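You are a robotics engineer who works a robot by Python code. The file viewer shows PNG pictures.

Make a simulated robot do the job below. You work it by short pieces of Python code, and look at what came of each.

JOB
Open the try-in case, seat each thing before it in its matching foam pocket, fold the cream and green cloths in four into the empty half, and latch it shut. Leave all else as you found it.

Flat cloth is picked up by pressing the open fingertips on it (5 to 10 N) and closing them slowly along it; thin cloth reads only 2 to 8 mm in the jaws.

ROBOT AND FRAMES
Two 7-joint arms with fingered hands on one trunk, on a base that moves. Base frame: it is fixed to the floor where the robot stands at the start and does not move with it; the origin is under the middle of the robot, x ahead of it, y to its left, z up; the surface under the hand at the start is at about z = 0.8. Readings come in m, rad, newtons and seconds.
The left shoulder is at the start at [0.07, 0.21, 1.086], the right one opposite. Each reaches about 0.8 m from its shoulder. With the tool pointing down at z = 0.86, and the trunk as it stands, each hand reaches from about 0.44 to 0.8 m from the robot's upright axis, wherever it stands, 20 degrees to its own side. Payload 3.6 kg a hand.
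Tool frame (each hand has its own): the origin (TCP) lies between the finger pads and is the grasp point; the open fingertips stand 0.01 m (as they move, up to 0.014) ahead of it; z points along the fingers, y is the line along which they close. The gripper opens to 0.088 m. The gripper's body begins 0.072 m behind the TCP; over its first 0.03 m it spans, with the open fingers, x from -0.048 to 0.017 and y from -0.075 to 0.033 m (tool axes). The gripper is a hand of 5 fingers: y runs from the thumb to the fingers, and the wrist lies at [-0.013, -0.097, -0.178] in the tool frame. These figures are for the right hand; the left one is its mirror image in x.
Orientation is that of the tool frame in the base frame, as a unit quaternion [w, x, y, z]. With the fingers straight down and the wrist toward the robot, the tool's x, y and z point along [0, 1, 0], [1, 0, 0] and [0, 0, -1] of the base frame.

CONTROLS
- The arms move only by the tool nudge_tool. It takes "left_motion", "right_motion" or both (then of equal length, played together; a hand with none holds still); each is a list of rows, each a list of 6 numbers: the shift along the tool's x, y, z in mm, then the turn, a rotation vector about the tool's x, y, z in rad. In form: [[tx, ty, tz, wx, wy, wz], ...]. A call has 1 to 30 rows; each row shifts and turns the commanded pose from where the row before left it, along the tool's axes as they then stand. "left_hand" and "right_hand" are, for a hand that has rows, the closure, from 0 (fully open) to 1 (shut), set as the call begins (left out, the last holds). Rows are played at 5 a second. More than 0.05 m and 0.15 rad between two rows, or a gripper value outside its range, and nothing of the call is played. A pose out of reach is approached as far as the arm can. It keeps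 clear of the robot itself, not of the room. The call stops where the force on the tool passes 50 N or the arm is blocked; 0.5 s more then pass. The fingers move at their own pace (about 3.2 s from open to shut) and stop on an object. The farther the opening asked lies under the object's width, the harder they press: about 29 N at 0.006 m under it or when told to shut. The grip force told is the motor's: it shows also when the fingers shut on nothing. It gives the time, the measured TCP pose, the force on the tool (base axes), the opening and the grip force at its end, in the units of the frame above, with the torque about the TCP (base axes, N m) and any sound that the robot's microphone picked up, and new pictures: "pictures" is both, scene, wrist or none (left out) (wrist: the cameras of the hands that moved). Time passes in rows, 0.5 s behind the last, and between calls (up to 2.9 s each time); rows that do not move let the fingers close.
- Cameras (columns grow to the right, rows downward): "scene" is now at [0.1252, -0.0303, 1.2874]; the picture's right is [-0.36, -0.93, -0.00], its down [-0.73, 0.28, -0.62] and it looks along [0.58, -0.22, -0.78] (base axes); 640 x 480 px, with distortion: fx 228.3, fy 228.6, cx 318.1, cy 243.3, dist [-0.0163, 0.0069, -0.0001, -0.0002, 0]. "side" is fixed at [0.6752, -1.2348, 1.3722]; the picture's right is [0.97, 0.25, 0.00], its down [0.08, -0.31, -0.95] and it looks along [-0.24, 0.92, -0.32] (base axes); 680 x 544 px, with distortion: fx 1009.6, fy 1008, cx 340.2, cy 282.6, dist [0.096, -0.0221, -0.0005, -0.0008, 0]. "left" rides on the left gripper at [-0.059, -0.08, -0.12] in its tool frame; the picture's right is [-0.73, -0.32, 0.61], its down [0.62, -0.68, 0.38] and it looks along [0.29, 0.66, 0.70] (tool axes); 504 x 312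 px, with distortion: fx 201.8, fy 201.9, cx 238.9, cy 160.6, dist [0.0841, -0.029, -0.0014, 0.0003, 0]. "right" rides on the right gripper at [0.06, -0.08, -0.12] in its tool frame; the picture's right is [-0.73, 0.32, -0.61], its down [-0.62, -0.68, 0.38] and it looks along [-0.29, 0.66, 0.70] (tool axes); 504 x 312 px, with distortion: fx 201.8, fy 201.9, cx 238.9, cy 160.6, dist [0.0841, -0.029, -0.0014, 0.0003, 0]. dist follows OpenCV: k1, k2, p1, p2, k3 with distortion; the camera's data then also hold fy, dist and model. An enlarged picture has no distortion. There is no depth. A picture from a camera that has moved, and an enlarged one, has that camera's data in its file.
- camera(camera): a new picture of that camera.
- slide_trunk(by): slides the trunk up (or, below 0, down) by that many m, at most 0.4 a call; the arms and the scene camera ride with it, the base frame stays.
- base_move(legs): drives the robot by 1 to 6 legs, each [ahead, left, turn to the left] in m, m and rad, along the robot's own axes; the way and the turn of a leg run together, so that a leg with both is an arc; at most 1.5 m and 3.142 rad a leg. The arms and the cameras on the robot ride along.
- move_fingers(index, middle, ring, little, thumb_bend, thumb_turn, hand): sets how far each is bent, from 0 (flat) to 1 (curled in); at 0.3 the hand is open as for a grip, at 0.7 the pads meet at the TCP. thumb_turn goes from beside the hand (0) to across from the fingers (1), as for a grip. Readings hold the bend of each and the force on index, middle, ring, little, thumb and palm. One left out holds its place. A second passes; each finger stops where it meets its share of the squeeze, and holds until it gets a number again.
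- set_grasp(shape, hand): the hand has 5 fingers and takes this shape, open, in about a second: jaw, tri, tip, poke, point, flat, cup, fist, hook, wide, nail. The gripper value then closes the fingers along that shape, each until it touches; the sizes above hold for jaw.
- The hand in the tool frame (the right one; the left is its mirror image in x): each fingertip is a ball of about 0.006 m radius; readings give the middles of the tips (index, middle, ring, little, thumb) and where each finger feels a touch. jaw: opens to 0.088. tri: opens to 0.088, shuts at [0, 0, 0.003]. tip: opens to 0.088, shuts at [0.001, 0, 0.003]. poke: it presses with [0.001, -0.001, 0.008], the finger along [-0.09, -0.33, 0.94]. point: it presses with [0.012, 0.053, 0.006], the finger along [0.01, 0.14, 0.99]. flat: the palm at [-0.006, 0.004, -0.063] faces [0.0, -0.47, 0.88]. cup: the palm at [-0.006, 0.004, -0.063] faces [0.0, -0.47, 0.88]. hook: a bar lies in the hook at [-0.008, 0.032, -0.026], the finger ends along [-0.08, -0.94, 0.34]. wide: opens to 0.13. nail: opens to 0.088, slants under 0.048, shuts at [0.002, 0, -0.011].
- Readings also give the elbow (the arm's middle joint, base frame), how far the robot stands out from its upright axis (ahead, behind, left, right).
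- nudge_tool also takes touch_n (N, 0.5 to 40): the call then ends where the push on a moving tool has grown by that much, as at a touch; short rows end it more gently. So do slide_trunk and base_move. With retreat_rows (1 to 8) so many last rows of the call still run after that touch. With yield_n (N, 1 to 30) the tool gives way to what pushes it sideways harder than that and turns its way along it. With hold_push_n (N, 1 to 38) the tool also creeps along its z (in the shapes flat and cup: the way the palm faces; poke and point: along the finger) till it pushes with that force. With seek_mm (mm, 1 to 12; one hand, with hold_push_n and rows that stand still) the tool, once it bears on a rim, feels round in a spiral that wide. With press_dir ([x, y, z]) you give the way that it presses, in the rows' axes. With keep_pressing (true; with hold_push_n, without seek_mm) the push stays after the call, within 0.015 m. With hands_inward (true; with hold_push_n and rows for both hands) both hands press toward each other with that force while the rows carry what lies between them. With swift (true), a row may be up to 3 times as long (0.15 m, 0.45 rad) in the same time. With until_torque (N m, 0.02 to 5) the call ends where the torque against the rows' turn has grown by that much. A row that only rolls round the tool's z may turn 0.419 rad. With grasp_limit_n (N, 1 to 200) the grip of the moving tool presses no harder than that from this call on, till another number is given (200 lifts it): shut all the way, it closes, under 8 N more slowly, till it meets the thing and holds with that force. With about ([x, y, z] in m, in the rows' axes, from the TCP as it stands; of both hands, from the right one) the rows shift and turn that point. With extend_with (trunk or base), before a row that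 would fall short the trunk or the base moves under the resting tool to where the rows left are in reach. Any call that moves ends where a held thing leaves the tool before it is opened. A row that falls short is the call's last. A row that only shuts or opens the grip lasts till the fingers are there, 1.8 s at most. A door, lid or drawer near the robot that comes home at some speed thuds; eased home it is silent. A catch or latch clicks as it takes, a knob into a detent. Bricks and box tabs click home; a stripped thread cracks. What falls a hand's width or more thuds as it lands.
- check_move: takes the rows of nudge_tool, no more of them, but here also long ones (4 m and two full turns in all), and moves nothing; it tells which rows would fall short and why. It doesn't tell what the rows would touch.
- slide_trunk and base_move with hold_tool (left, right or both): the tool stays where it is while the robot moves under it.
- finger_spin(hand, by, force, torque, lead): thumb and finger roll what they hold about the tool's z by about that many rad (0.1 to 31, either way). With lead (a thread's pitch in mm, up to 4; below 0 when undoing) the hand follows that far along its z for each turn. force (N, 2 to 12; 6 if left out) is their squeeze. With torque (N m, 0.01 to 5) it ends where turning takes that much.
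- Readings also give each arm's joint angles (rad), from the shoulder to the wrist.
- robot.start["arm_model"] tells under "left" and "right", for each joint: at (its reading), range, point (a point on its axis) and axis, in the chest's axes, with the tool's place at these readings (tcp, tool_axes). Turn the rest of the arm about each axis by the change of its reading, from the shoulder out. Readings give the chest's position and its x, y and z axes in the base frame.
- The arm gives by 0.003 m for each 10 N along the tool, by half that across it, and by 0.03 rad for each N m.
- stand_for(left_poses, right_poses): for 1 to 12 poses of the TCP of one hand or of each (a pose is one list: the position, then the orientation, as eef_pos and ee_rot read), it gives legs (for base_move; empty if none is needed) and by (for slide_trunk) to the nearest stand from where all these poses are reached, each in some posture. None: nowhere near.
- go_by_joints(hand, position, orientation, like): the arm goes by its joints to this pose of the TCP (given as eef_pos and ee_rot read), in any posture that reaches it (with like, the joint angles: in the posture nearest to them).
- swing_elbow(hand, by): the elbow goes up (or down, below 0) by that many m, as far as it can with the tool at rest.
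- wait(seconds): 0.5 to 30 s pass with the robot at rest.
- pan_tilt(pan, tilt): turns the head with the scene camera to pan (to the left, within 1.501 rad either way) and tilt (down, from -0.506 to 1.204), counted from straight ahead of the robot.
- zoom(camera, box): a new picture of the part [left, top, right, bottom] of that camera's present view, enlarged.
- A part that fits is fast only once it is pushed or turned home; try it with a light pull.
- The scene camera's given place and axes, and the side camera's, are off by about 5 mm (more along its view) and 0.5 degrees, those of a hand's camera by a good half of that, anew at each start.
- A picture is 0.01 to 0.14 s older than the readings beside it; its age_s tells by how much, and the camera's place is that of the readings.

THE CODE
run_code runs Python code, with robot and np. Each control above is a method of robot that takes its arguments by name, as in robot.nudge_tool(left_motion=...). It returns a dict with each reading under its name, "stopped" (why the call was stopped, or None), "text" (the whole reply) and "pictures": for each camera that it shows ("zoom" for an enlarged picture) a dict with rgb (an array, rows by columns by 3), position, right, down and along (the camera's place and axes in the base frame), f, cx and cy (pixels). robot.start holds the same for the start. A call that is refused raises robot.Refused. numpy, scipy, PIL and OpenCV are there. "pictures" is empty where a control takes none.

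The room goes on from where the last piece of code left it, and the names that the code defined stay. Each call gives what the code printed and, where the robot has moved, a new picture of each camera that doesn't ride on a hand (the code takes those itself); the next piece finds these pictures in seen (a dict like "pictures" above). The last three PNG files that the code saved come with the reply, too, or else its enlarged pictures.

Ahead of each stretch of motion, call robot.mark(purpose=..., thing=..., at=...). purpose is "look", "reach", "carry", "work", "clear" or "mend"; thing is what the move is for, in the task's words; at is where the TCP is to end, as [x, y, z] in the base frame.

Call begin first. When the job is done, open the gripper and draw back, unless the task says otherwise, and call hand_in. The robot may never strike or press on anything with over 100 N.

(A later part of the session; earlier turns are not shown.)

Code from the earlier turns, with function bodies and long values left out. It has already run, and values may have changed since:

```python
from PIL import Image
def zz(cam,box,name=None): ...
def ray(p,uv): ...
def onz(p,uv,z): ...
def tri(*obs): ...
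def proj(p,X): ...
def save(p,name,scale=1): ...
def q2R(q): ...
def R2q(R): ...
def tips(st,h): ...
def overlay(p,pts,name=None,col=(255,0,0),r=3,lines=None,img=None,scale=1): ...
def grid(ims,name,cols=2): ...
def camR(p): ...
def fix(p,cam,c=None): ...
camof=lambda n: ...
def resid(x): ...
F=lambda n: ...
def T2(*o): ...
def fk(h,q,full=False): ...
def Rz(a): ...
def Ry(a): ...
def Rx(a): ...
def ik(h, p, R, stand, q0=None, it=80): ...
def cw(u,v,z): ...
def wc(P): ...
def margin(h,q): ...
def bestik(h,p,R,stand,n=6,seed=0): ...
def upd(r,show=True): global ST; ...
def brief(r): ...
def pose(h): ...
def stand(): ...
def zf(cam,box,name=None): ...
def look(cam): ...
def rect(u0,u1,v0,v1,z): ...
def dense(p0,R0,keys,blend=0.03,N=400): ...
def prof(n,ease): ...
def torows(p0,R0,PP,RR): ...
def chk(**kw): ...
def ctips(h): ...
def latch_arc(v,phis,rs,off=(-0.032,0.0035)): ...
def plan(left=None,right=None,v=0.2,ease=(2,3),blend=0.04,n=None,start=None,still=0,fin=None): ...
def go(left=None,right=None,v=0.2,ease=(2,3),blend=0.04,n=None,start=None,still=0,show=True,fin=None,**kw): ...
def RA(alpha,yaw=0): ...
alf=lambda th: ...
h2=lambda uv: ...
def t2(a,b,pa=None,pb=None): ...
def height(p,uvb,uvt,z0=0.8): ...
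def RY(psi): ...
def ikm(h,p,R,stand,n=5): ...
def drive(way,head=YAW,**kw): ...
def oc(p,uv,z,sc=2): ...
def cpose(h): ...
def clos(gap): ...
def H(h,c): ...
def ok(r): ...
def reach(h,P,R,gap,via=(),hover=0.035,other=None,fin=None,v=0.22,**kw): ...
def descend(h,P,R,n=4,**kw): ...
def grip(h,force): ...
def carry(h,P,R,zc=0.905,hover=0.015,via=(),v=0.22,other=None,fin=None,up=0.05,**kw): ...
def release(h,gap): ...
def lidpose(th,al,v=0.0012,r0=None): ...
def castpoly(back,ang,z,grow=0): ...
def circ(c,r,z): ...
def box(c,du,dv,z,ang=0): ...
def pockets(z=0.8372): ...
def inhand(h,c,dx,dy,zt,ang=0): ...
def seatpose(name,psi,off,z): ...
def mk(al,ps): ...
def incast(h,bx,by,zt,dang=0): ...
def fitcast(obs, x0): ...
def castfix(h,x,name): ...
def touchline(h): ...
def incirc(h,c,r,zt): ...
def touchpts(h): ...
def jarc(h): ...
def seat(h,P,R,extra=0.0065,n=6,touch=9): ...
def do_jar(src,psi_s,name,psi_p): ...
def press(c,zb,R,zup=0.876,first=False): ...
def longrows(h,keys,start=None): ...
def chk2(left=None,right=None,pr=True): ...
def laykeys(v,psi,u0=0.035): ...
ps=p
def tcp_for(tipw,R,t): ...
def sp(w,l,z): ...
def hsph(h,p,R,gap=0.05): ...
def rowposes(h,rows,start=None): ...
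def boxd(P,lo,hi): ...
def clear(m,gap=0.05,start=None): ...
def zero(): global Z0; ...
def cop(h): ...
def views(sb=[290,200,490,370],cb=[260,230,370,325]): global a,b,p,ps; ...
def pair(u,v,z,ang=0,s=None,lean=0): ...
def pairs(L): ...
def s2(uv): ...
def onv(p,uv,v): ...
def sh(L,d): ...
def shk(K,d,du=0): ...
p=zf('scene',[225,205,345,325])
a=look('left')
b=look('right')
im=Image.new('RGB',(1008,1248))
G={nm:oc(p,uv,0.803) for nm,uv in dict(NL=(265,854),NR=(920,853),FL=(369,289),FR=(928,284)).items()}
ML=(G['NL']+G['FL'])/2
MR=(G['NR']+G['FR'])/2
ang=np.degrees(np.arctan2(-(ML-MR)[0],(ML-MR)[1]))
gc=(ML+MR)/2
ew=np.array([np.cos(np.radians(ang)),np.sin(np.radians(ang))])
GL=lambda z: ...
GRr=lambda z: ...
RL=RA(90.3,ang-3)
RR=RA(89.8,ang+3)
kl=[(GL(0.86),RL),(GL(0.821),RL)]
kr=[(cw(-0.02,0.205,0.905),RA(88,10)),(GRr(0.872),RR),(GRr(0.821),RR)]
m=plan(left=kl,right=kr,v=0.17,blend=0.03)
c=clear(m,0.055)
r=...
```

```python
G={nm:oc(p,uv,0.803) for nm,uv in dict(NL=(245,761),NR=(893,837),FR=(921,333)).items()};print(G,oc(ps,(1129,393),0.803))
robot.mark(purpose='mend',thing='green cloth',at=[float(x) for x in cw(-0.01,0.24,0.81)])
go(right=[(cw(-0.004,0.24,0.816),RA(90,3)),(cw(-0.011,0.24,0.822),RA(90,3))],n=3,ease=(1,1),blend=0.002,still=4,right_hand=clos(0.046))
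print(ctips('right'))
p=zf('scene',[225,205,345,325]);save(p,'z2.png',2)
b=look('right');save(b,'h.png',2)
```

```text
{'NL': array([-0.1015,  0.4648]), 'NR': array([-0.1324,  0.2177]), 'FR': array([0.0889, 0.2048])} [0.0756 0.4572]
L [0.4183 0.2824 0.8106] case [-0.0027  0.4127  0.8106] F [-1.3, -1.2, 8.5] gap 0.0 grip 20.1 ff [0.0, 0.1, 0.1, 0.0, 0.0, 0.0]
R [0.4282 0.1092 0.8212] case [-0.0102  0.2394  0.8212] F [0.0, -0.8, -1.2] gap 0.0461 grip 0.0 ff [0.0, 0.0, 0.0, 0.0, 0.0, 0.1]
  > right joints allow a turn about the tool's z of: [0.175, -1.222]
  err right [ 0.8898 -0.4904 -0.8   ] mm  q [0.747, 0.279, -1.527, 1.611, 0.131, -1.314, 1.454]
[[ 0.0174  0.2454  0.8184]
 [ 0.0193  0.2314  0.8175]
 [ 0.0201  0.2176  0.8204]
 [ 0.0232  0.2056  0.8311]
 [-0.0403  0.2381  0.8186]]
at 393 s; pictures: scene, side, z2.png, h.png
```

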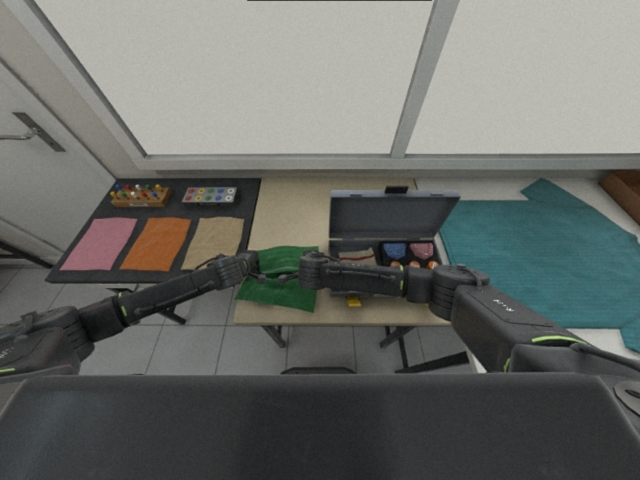

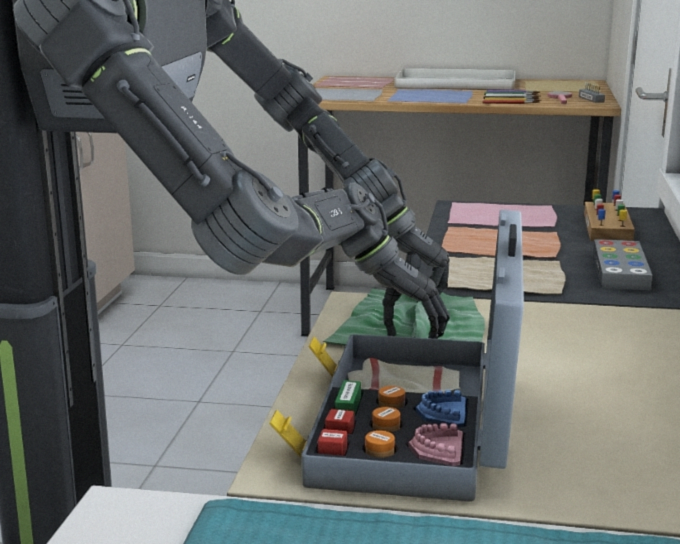

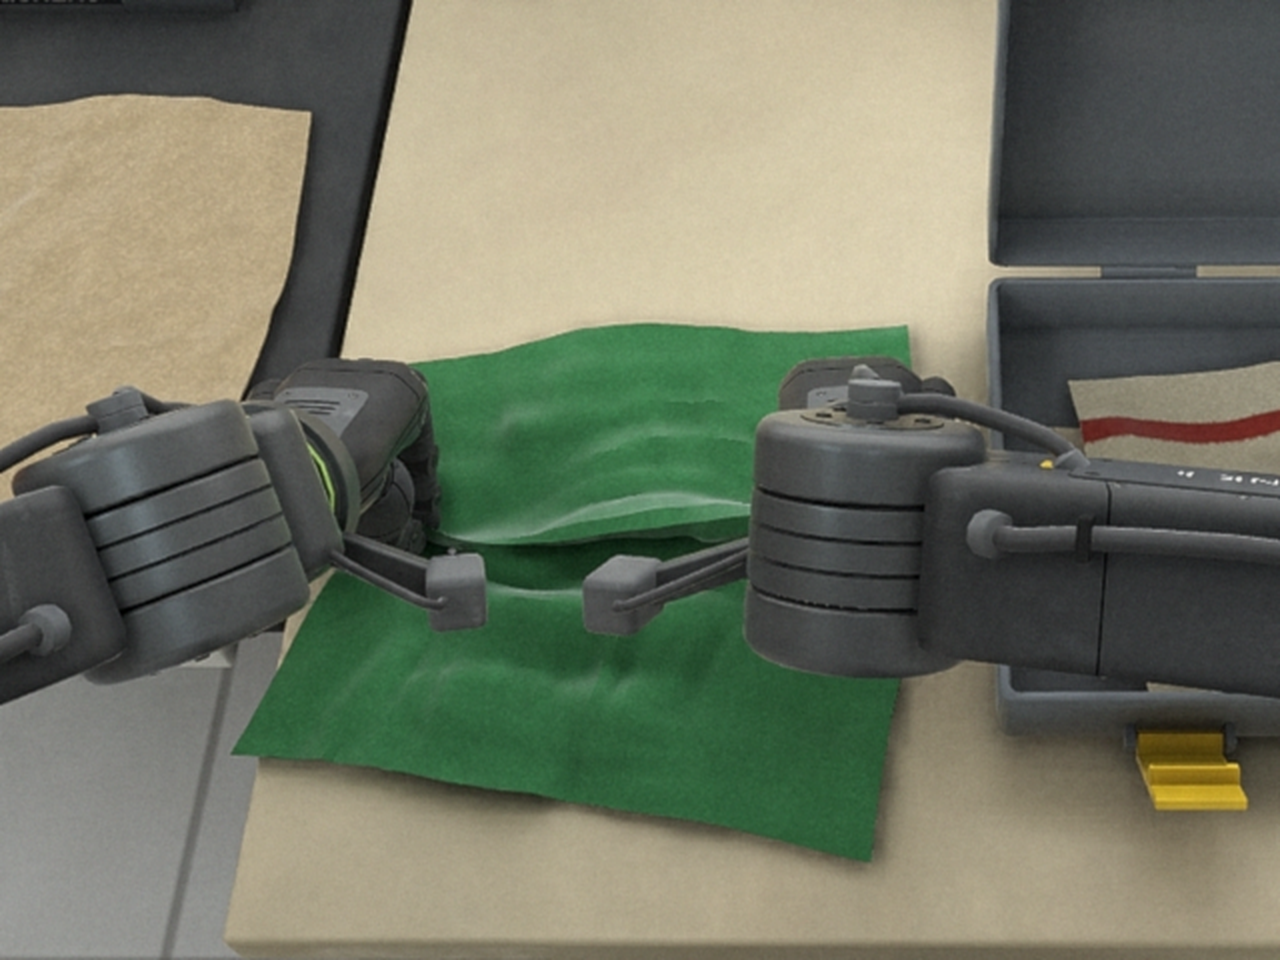

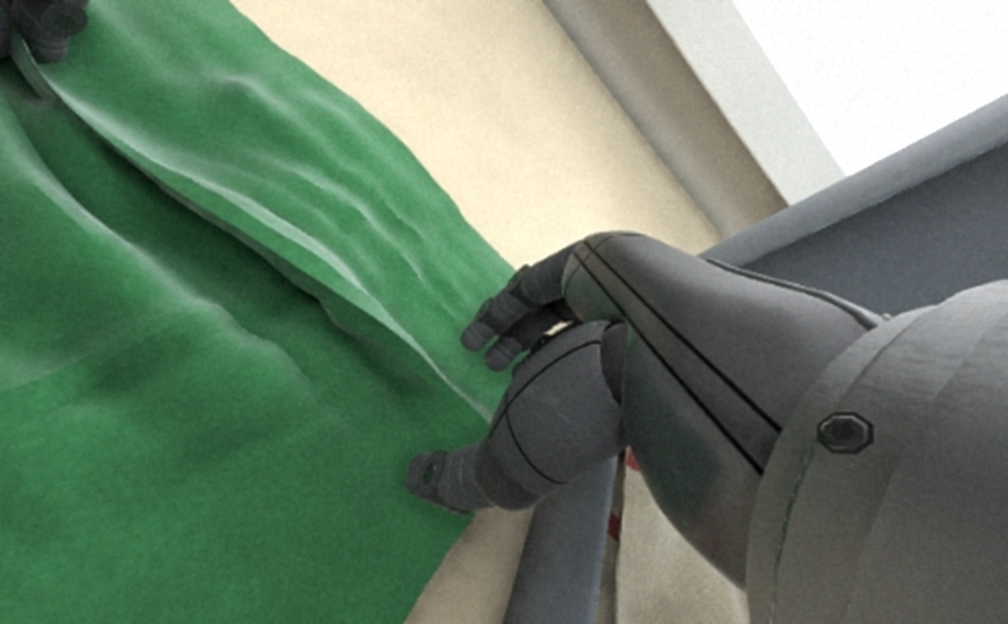

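```python
G={nm:oc(p,uv,0.803) for nm,uv in dict(NL=(232,754),NR=(870,861),FR=(906,325)).items()};print(G)
RR=RA(89.8,3);zero()
go(right=[(cw(-0.015,0.243,0.8195),RR)],n=2,ease=(1,1),right_hand=clos(0.056),show=False)
go(right=[(cw(-0.0155,0.243,0.811),RR)],n=3,ease=(1,2),still=4,hold_push_n=9)
cop('right');print(ctips('right'))
b=look('right');save(b,'h.png',2)
```

```text
{'NL': array([-0.098 ,  0.4699]), 'NR': array([-0.1405,  0.226 ]), 'FR': array([0.0936, 0.211 ])}
L [0.4181 0.2824 0.8106] case [-0.0029  0.4128  0.8106] F [-1.5, -0.7, 8.8] gap 0.0 grip 19.9 ff [0.0, 0.0, 0.1, 0.0, 0.0, 0.1]
R [0.4227 0.1126 0.8089] case [-0.0153  0.2434  0.8089] F [0.0, -2.5, 9.3] gap 0.055 grip 0.2 ff [0.0, 0.1, 0.0, 0.0, 0.0, 0.0]
  > right joints allow a turn about the tool's z of: [0.175, -1.396]
  err right [ 0.1677  0.3756 -2.1   ] mm  q [0.716, 0.264, -1.536, 1.58, 0.077, -1.288, 1.478]
right push 10.5 cop x,y mm -4 -6
[[ 0.0183  0.2512  0.8063]
 [ 0.019   0.2367  0.8059]
 [ 0.0193  0.2227  0.8087]
 [ 0.0197  0.2091  0.8191]
 [-0.0494  0.2415  0.8065]]
at 395 s; pictures: scene, side, h.png
```

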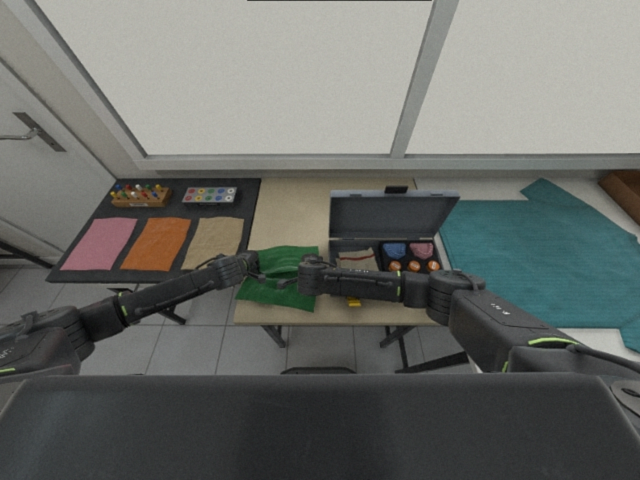

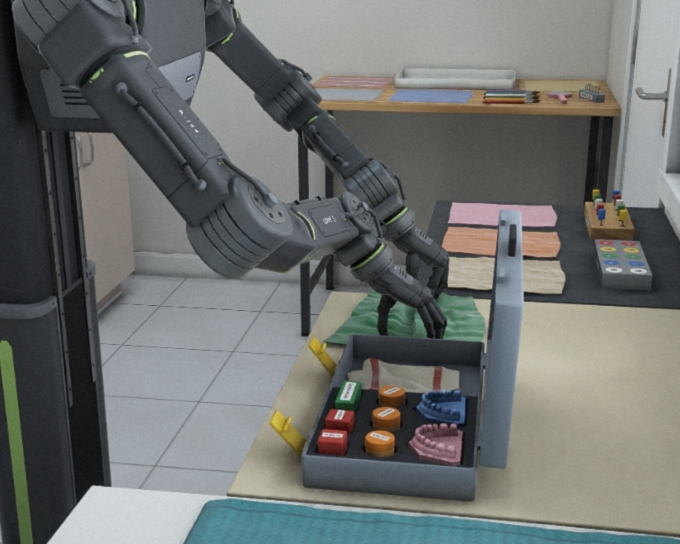

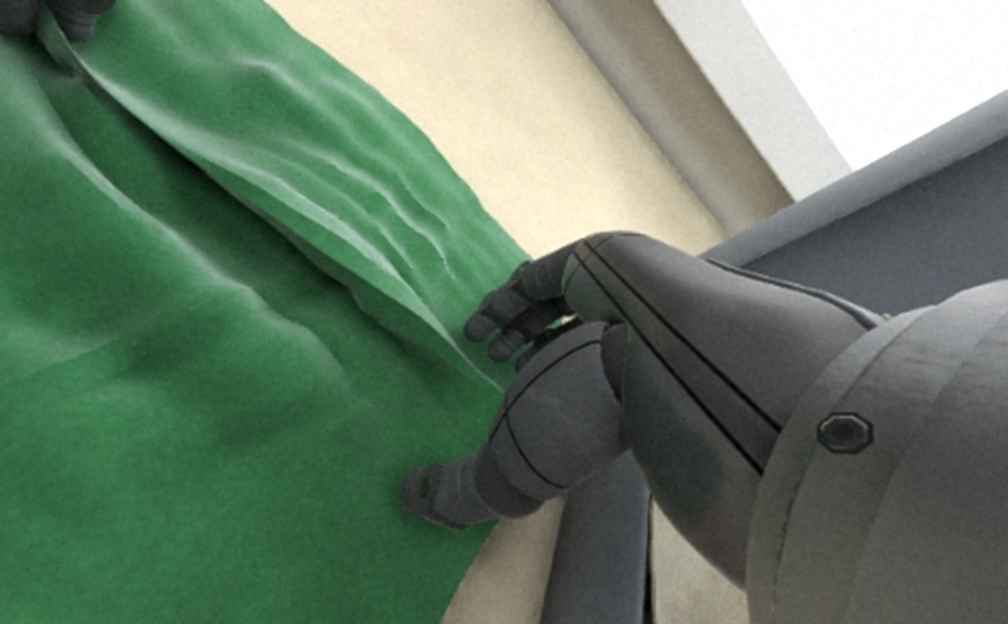

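```python
robot.mark(purpose='work',thing='green cloth',at=[float(x) for x in pose('right')[0]])
r=upd(robot.nudge_tool(right_motion=[[0,0.5,0.05,0,0,0]]*8+[[0]*6]*4,right_hand=1,hold_push_n=9,grasp_limit_n=20))
print(ctips('right'))
views([310,270,510,370],[225,205,345,325])
```

```text
L [0.4181 0.2824 0.8106] case [-0.0029  0.4128  0.8106] F [-0.8, -0.7, 8.1] gap 0.0 grip 20.0 ff [0.0, 0.0, 0.1, 0.0, 0.0, 0.0]
R [0.4255 0.1143 0.81  ] case [-0.0123  0.2448  0.81  ] F [-1.3, -1.3, 8.4] gap 0.0 grip 19.9 ff [0.0, 0.1, 0.0, 0.0, 0.0, 0.0]
  > right joints allow a turn about the tool's z of: [0.175, -1.222]
[[-0.0111  0.2496  0.807 ]
 [-0.0097  0.2357  0.8077]
 [-0.0124  0.2217  0.8084]
 [-0.0092  0.2087  0.8198]
 [-0.022   0.2449  0.8071]]
at 401 s; pictures: scene, side, h.png, z.png, z2.png
```

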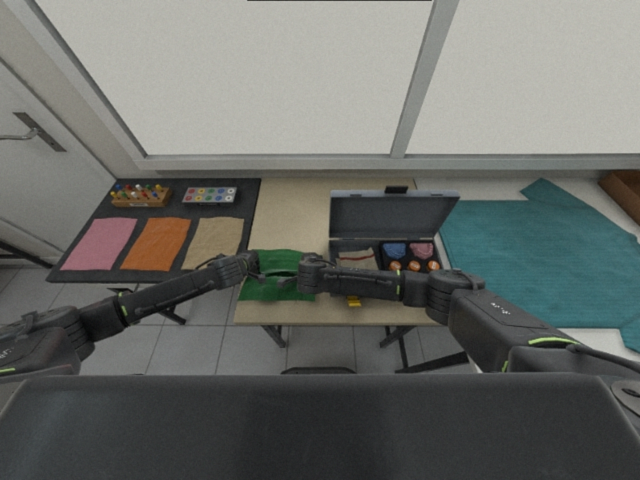

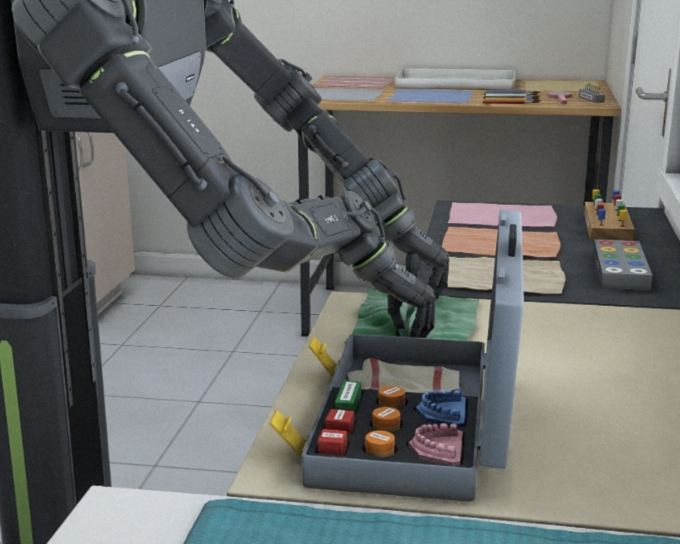

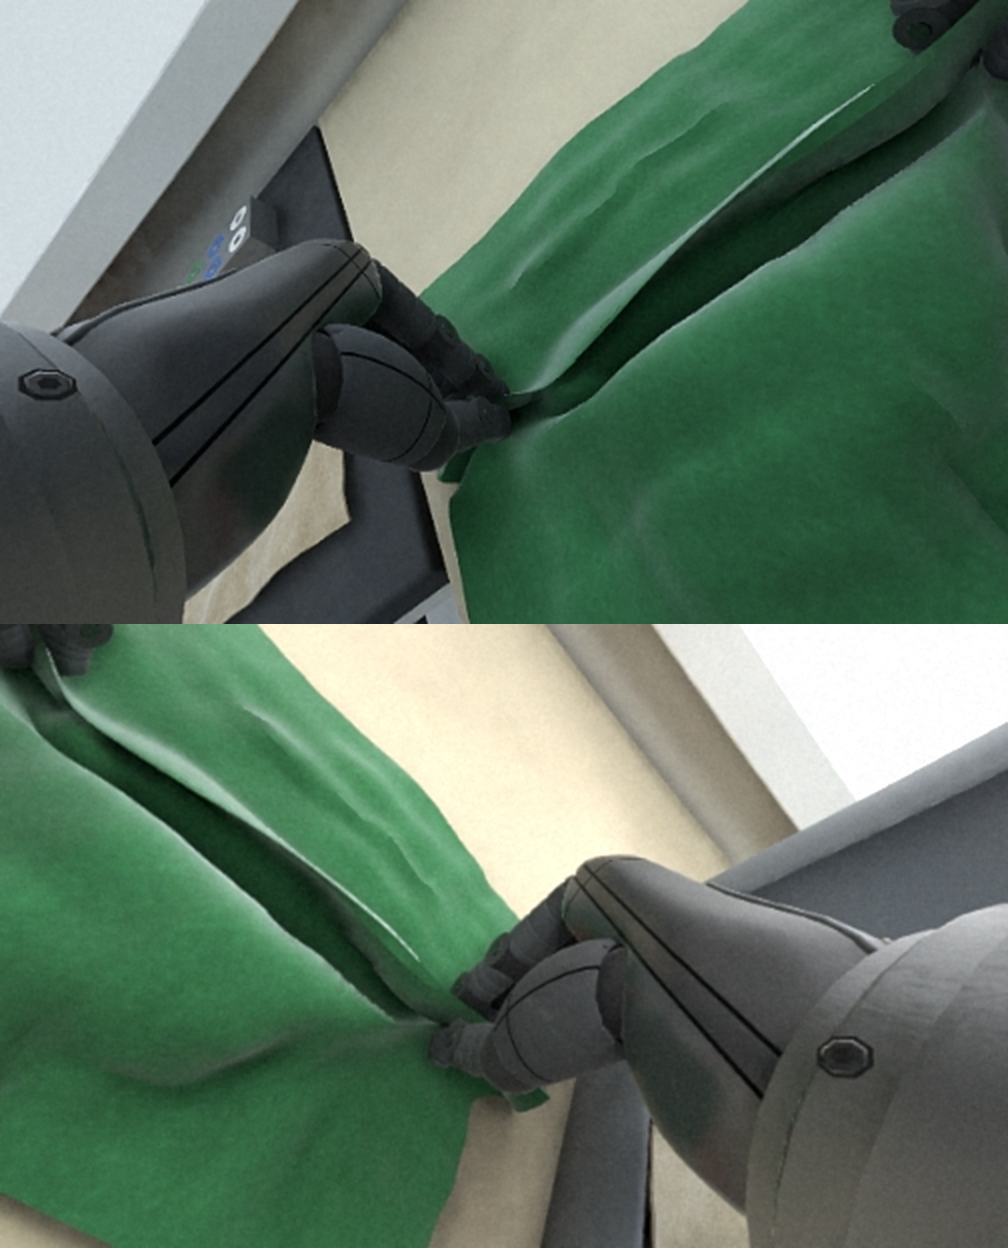

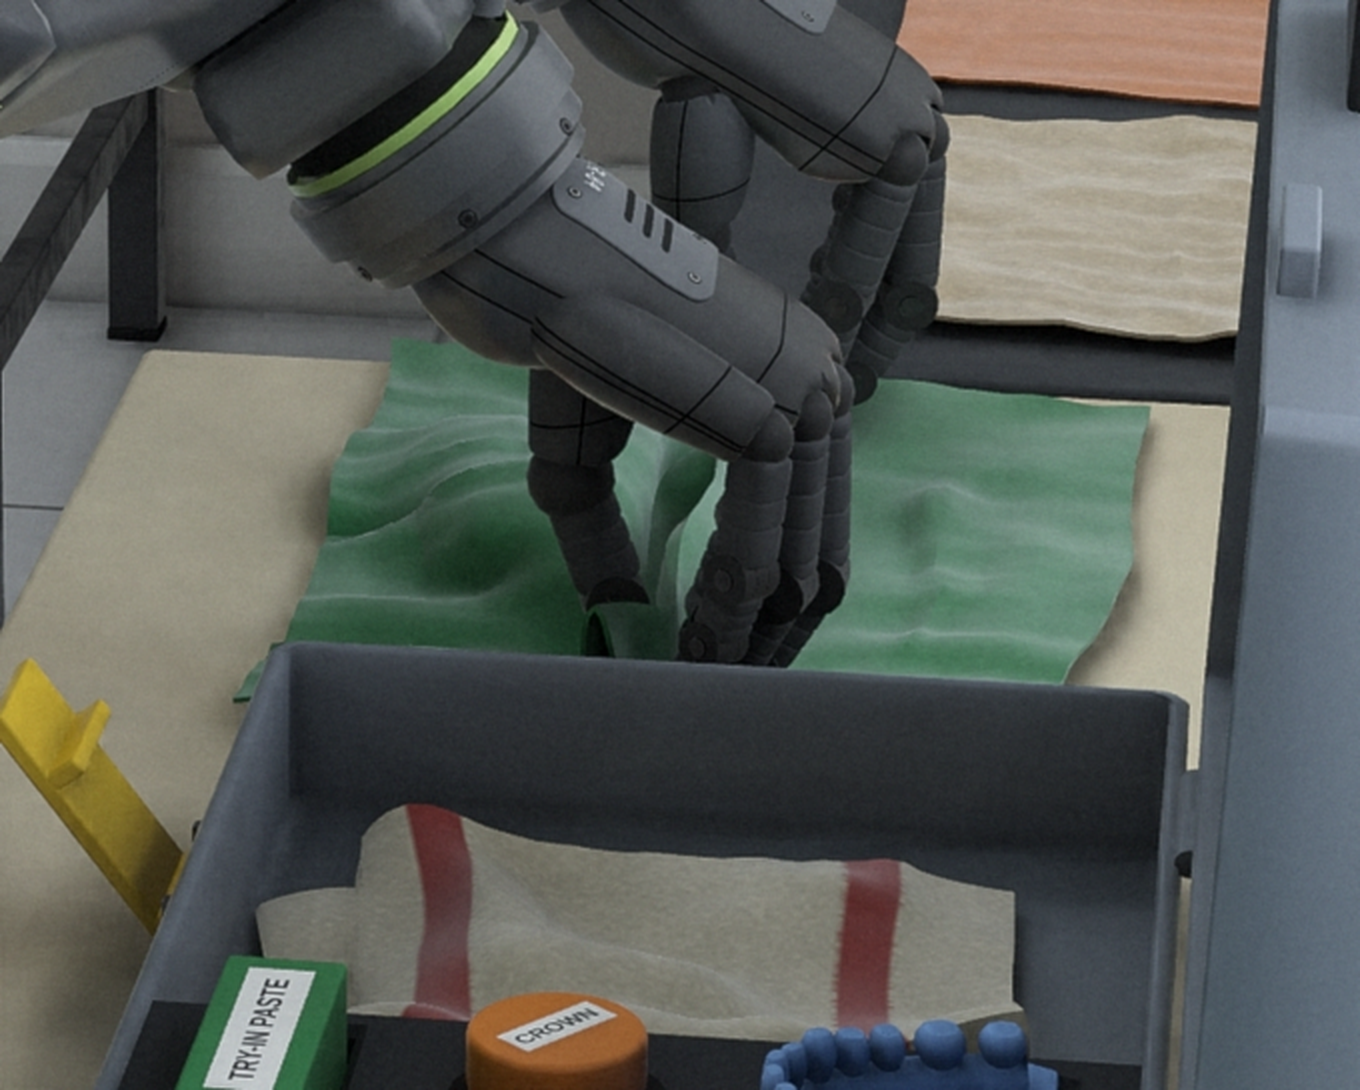

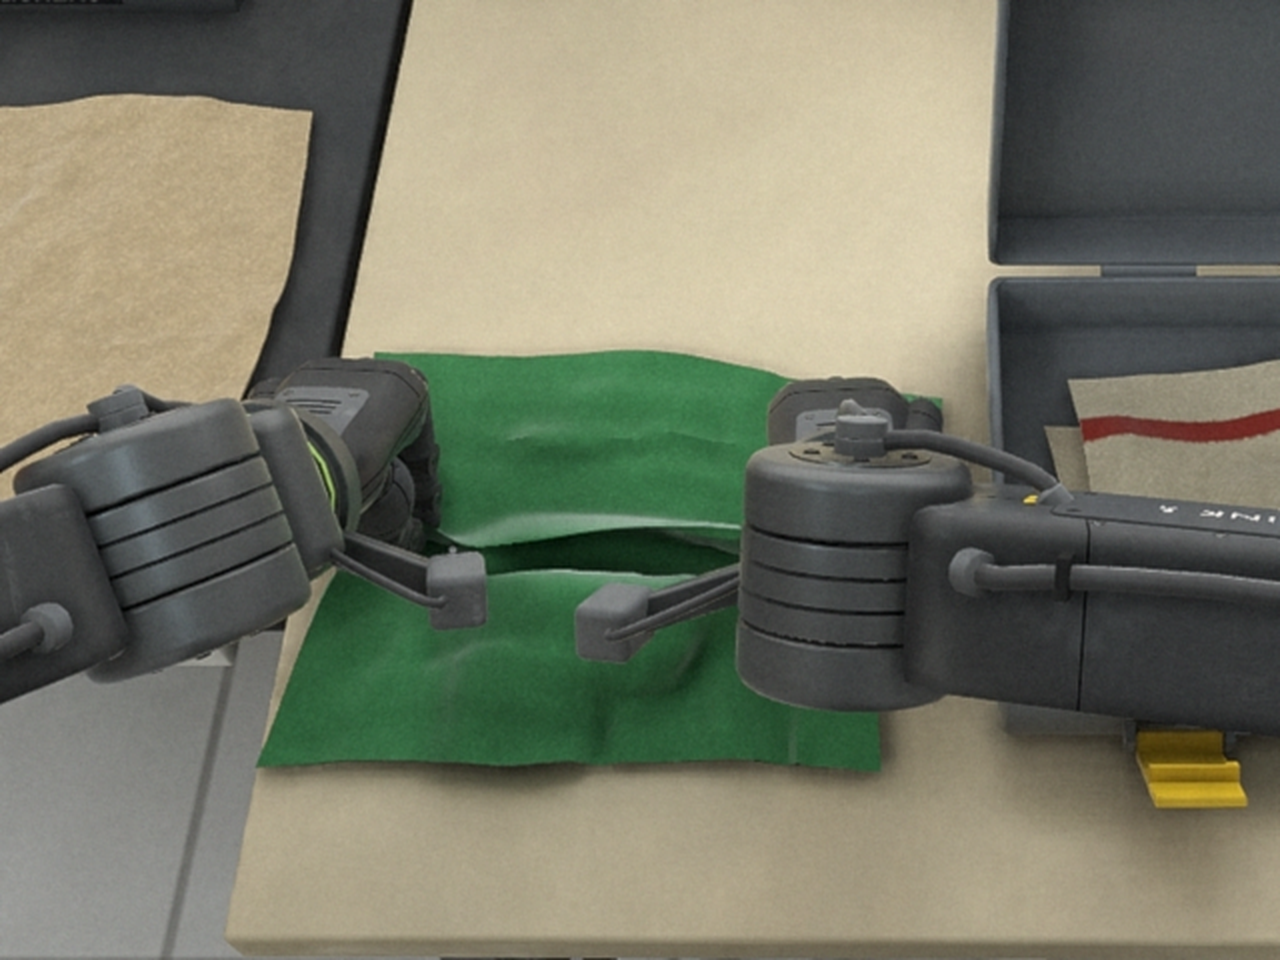

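```python
G={nm:oc(p,uv,0.803) for nm,uv in dict(NL=(257,767),NR=(879,771),FL=(375,352),FR=(942,398)).items()};print(G)
kl=[(cw(0.002,0.413,0.85),RA(90,-3)),(cw(0.045,0.414,0.925),RA(86,-3))];kr=[(cw(-0.004,0.244,0.85),RA(90,3)),(cw(0.043,0.242,0.925),RA(86,3))]
r=chk(left=kl,right=kr,v=0.08);c=clear(plan(left=kl,right=kr,v=0.08),0)
if 'every row' in r['text'] and c>0.005:
    robot.mark(purpose='work',thing='green cloth',at=[float(x) for x in kr[-1][0]])
    go(left=kl,right=kr,v=0.08)
views([310,230,510,370],[225,195,345,305])
```

```text
{'NL': array([-0.1039,  0.4595]), 'NR': array([-0.1073,  0.2227]), 'FL': array([0.081 , 0.4424]), 'FR': array([0.0559, 0.1958])}
11 rows: every row is in reach
left fingertips at the last pose, as now bent (base frame): [[0.467, 0.285, 0.921], [0.465, 0.301, 0.921], [0.463, 0.313, 0.924], [0.463, 0.326, 0.934], [0.457, 0.291, 0.92]]
right fingertips at the last pose, as now bent (base frame): [[0.482, 0.121, 0.921], [0.485, 0.107, 0.921], [0.484, 0.093, 0.923], [0.487, 0.08, 0.934], [0.472, 0.115, 0.92]]
clearance mm: {'hands': (20, 2), 'r-lid': (28, 10), 'r-wL': (25, 1)}
L [0.4652 0.2898 0.9243] case [0.0447 0.4154 0.9243] F [-0.1, -0.9, -1.2] gap 0.0 grip 20.0 ff [0.0, 0.0, 0.0, 0.0, 0.0, 0.0]
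R [0.4818 0.1162 0.9234] case [0.0439 0.241  0.9234] F [0.2, -0.7, -0.9] gap 0.0 grip 20.0 ff [0.0, 0.0, 0.0, 0.1, 0.0, 0.0]
  > left joints allow a turn about the tool's z of: [3.491, -0.349]
  > right joints allow a turn about the tool's z of: [0.0, -1.222]
  err left [-0.3957  1.3746 -0.7   ] mm  q [0.674, 0.941, -1.117, 1.998, 0.375, -1.091, 1.087]
  err right [ 0.9619 -0.8905 -1.6   ] mm  q [1.002, 0.304, -1.527, 1.731, 0.304, -1.417, 1.452]
at 405 s; pictures: scene, side, h.png, z.png, z2.png
```

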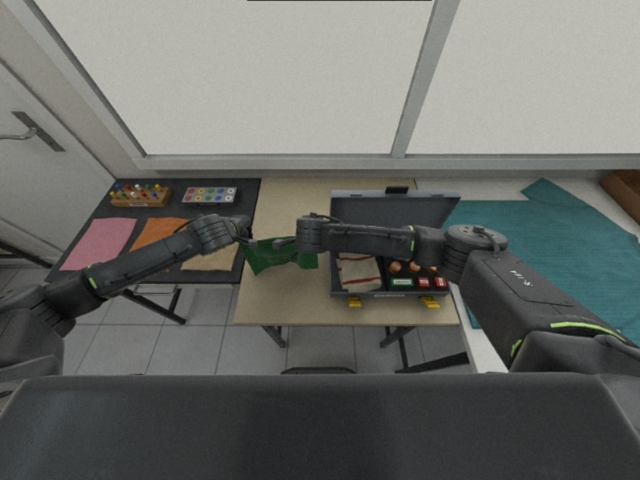

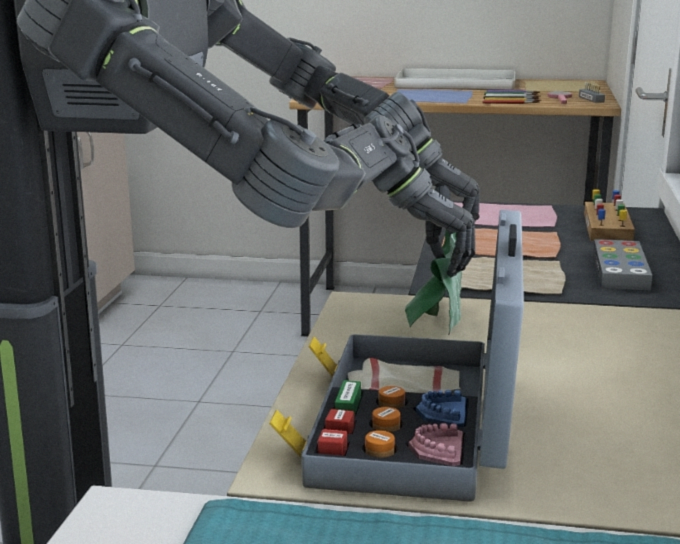

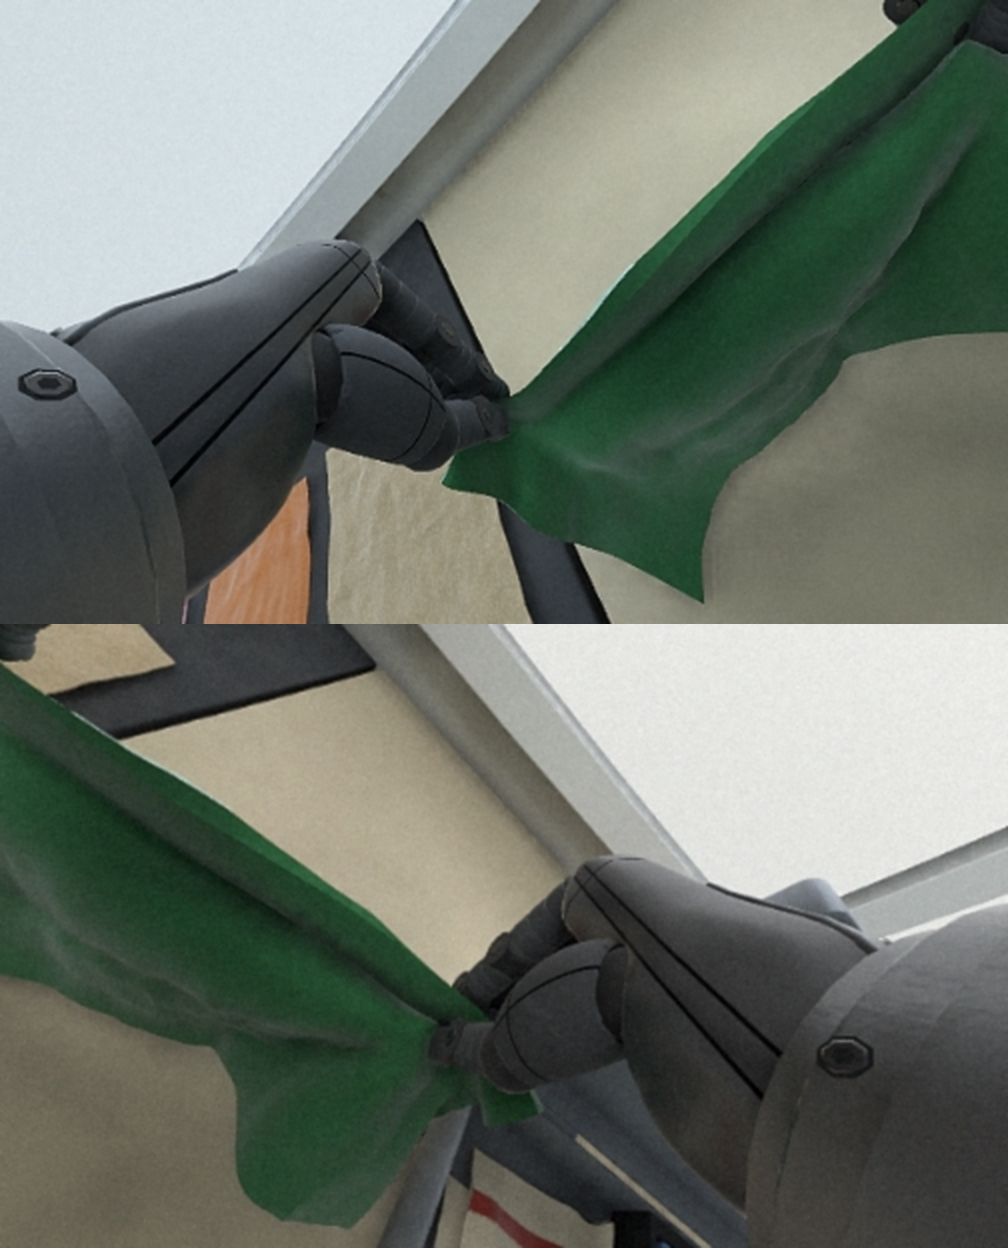

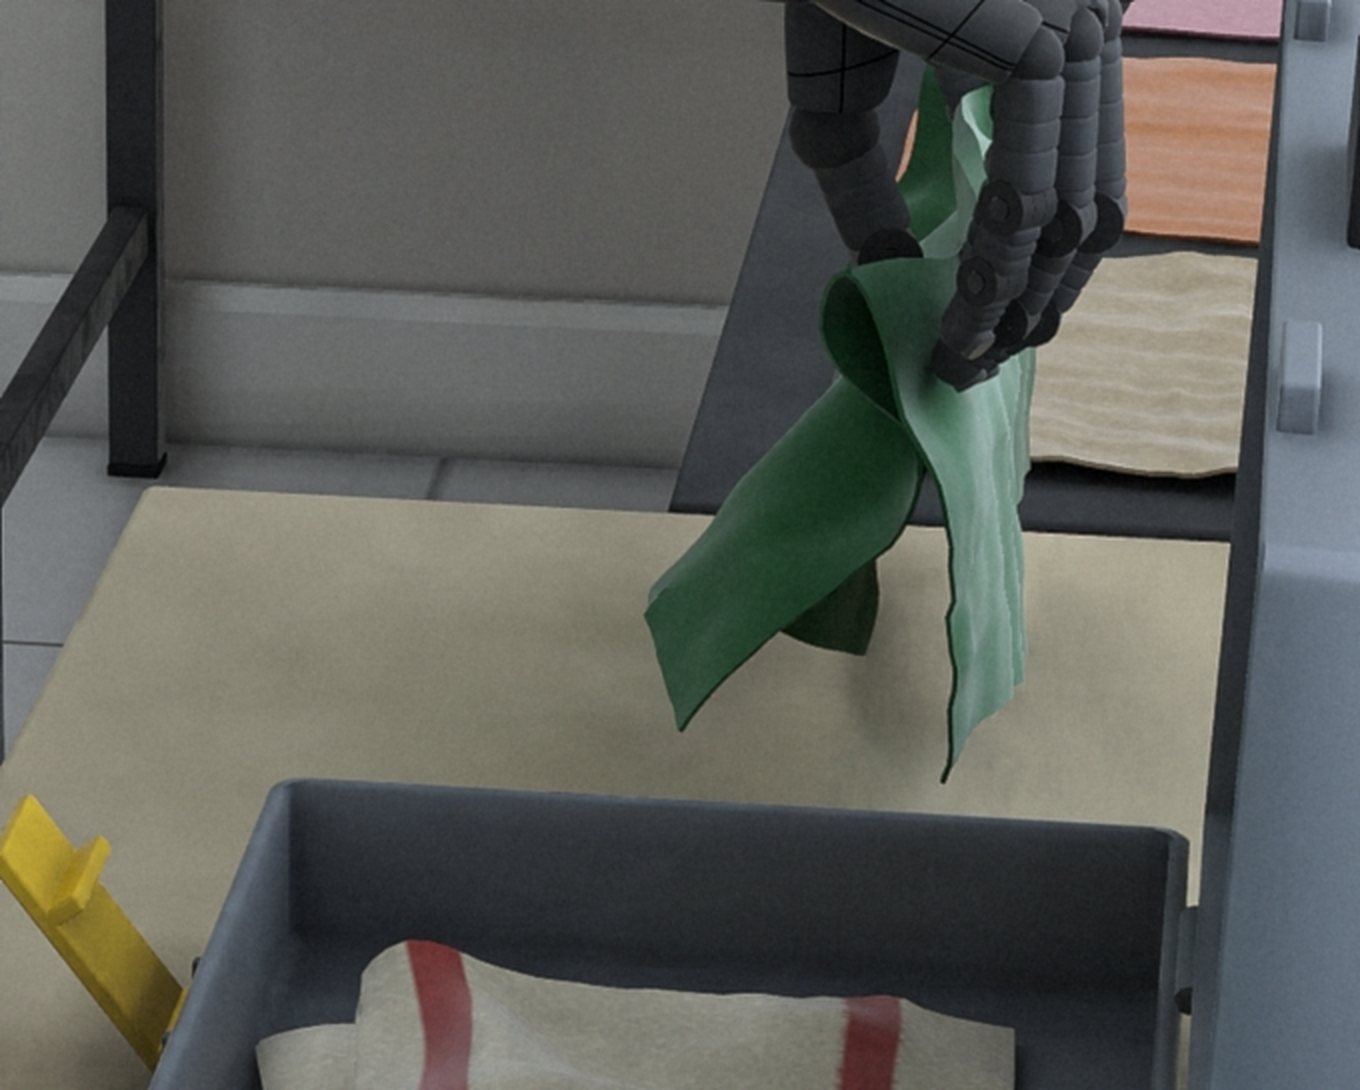

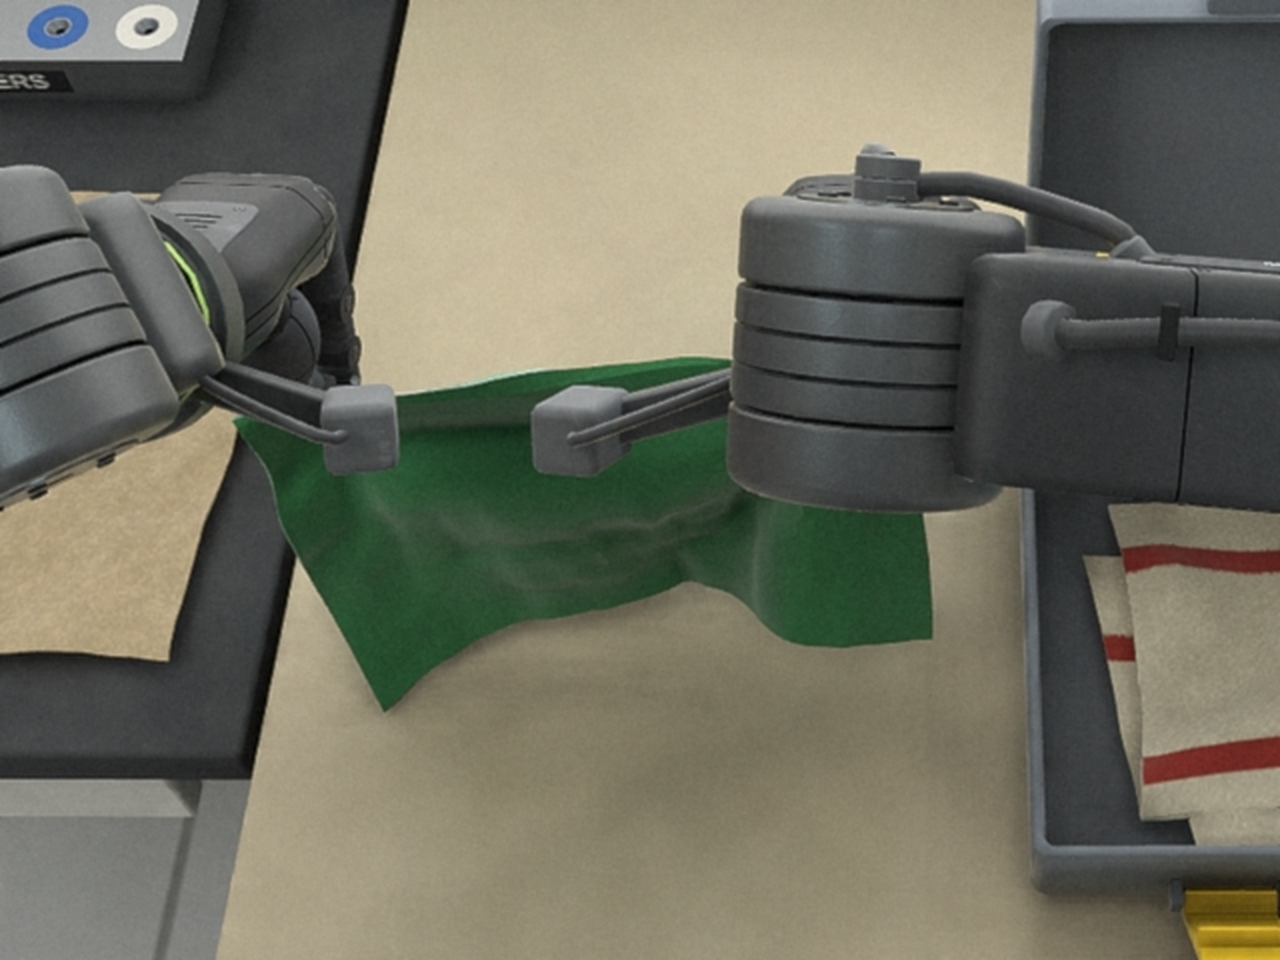

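```python
kl=[(cw(0.04,0.415,0.921),RA(54,-3))];kr=[(cw(0.039,0.241,0.921),RA(54,3))]
r=chk(left=kl,right=kr,v=0.12);c=clear(plan(left=kl,right=kr,v=0.12),0)
if 'every row' in r['text'] and c>0.005:
    go(left=kl,right=kr,v=0.12)
views([310,230,510,370],[225,195,345,305])
```

```text
10 rows: right hand would fall short: row 8 (row 8: joint 3, 6 at its end (1 is at the shoulder); short by 0.001 m and 0.052 rad; another posture of the arm reaches the last pose; with extend_with the robot looks for a place from which the rows are in reach)
left fingertips at the last pose, as now bent (base frame): [[0.463, 0.285, 0.919], [0.462, 0.301, 0.918], [0.459, 0.312, 0.92], [0.453, 0.325, 0.929], [0.456, 0.289, 0.915]]
right fingertips at the last pose, as now bent (base frame): [[0.479, 0.12, 0.92], [0.481, 0.106, 0.92], [0.48, 0.092, 0.92], [0.477, 0.078, 0.93], [0.47, 0.115, 0.913]]
clearance mm: {'hands': (26, 0), 'r-lid': (27, 0)}
at 405 s; pictures: scene, side, h.png, z.png, z2.png
```

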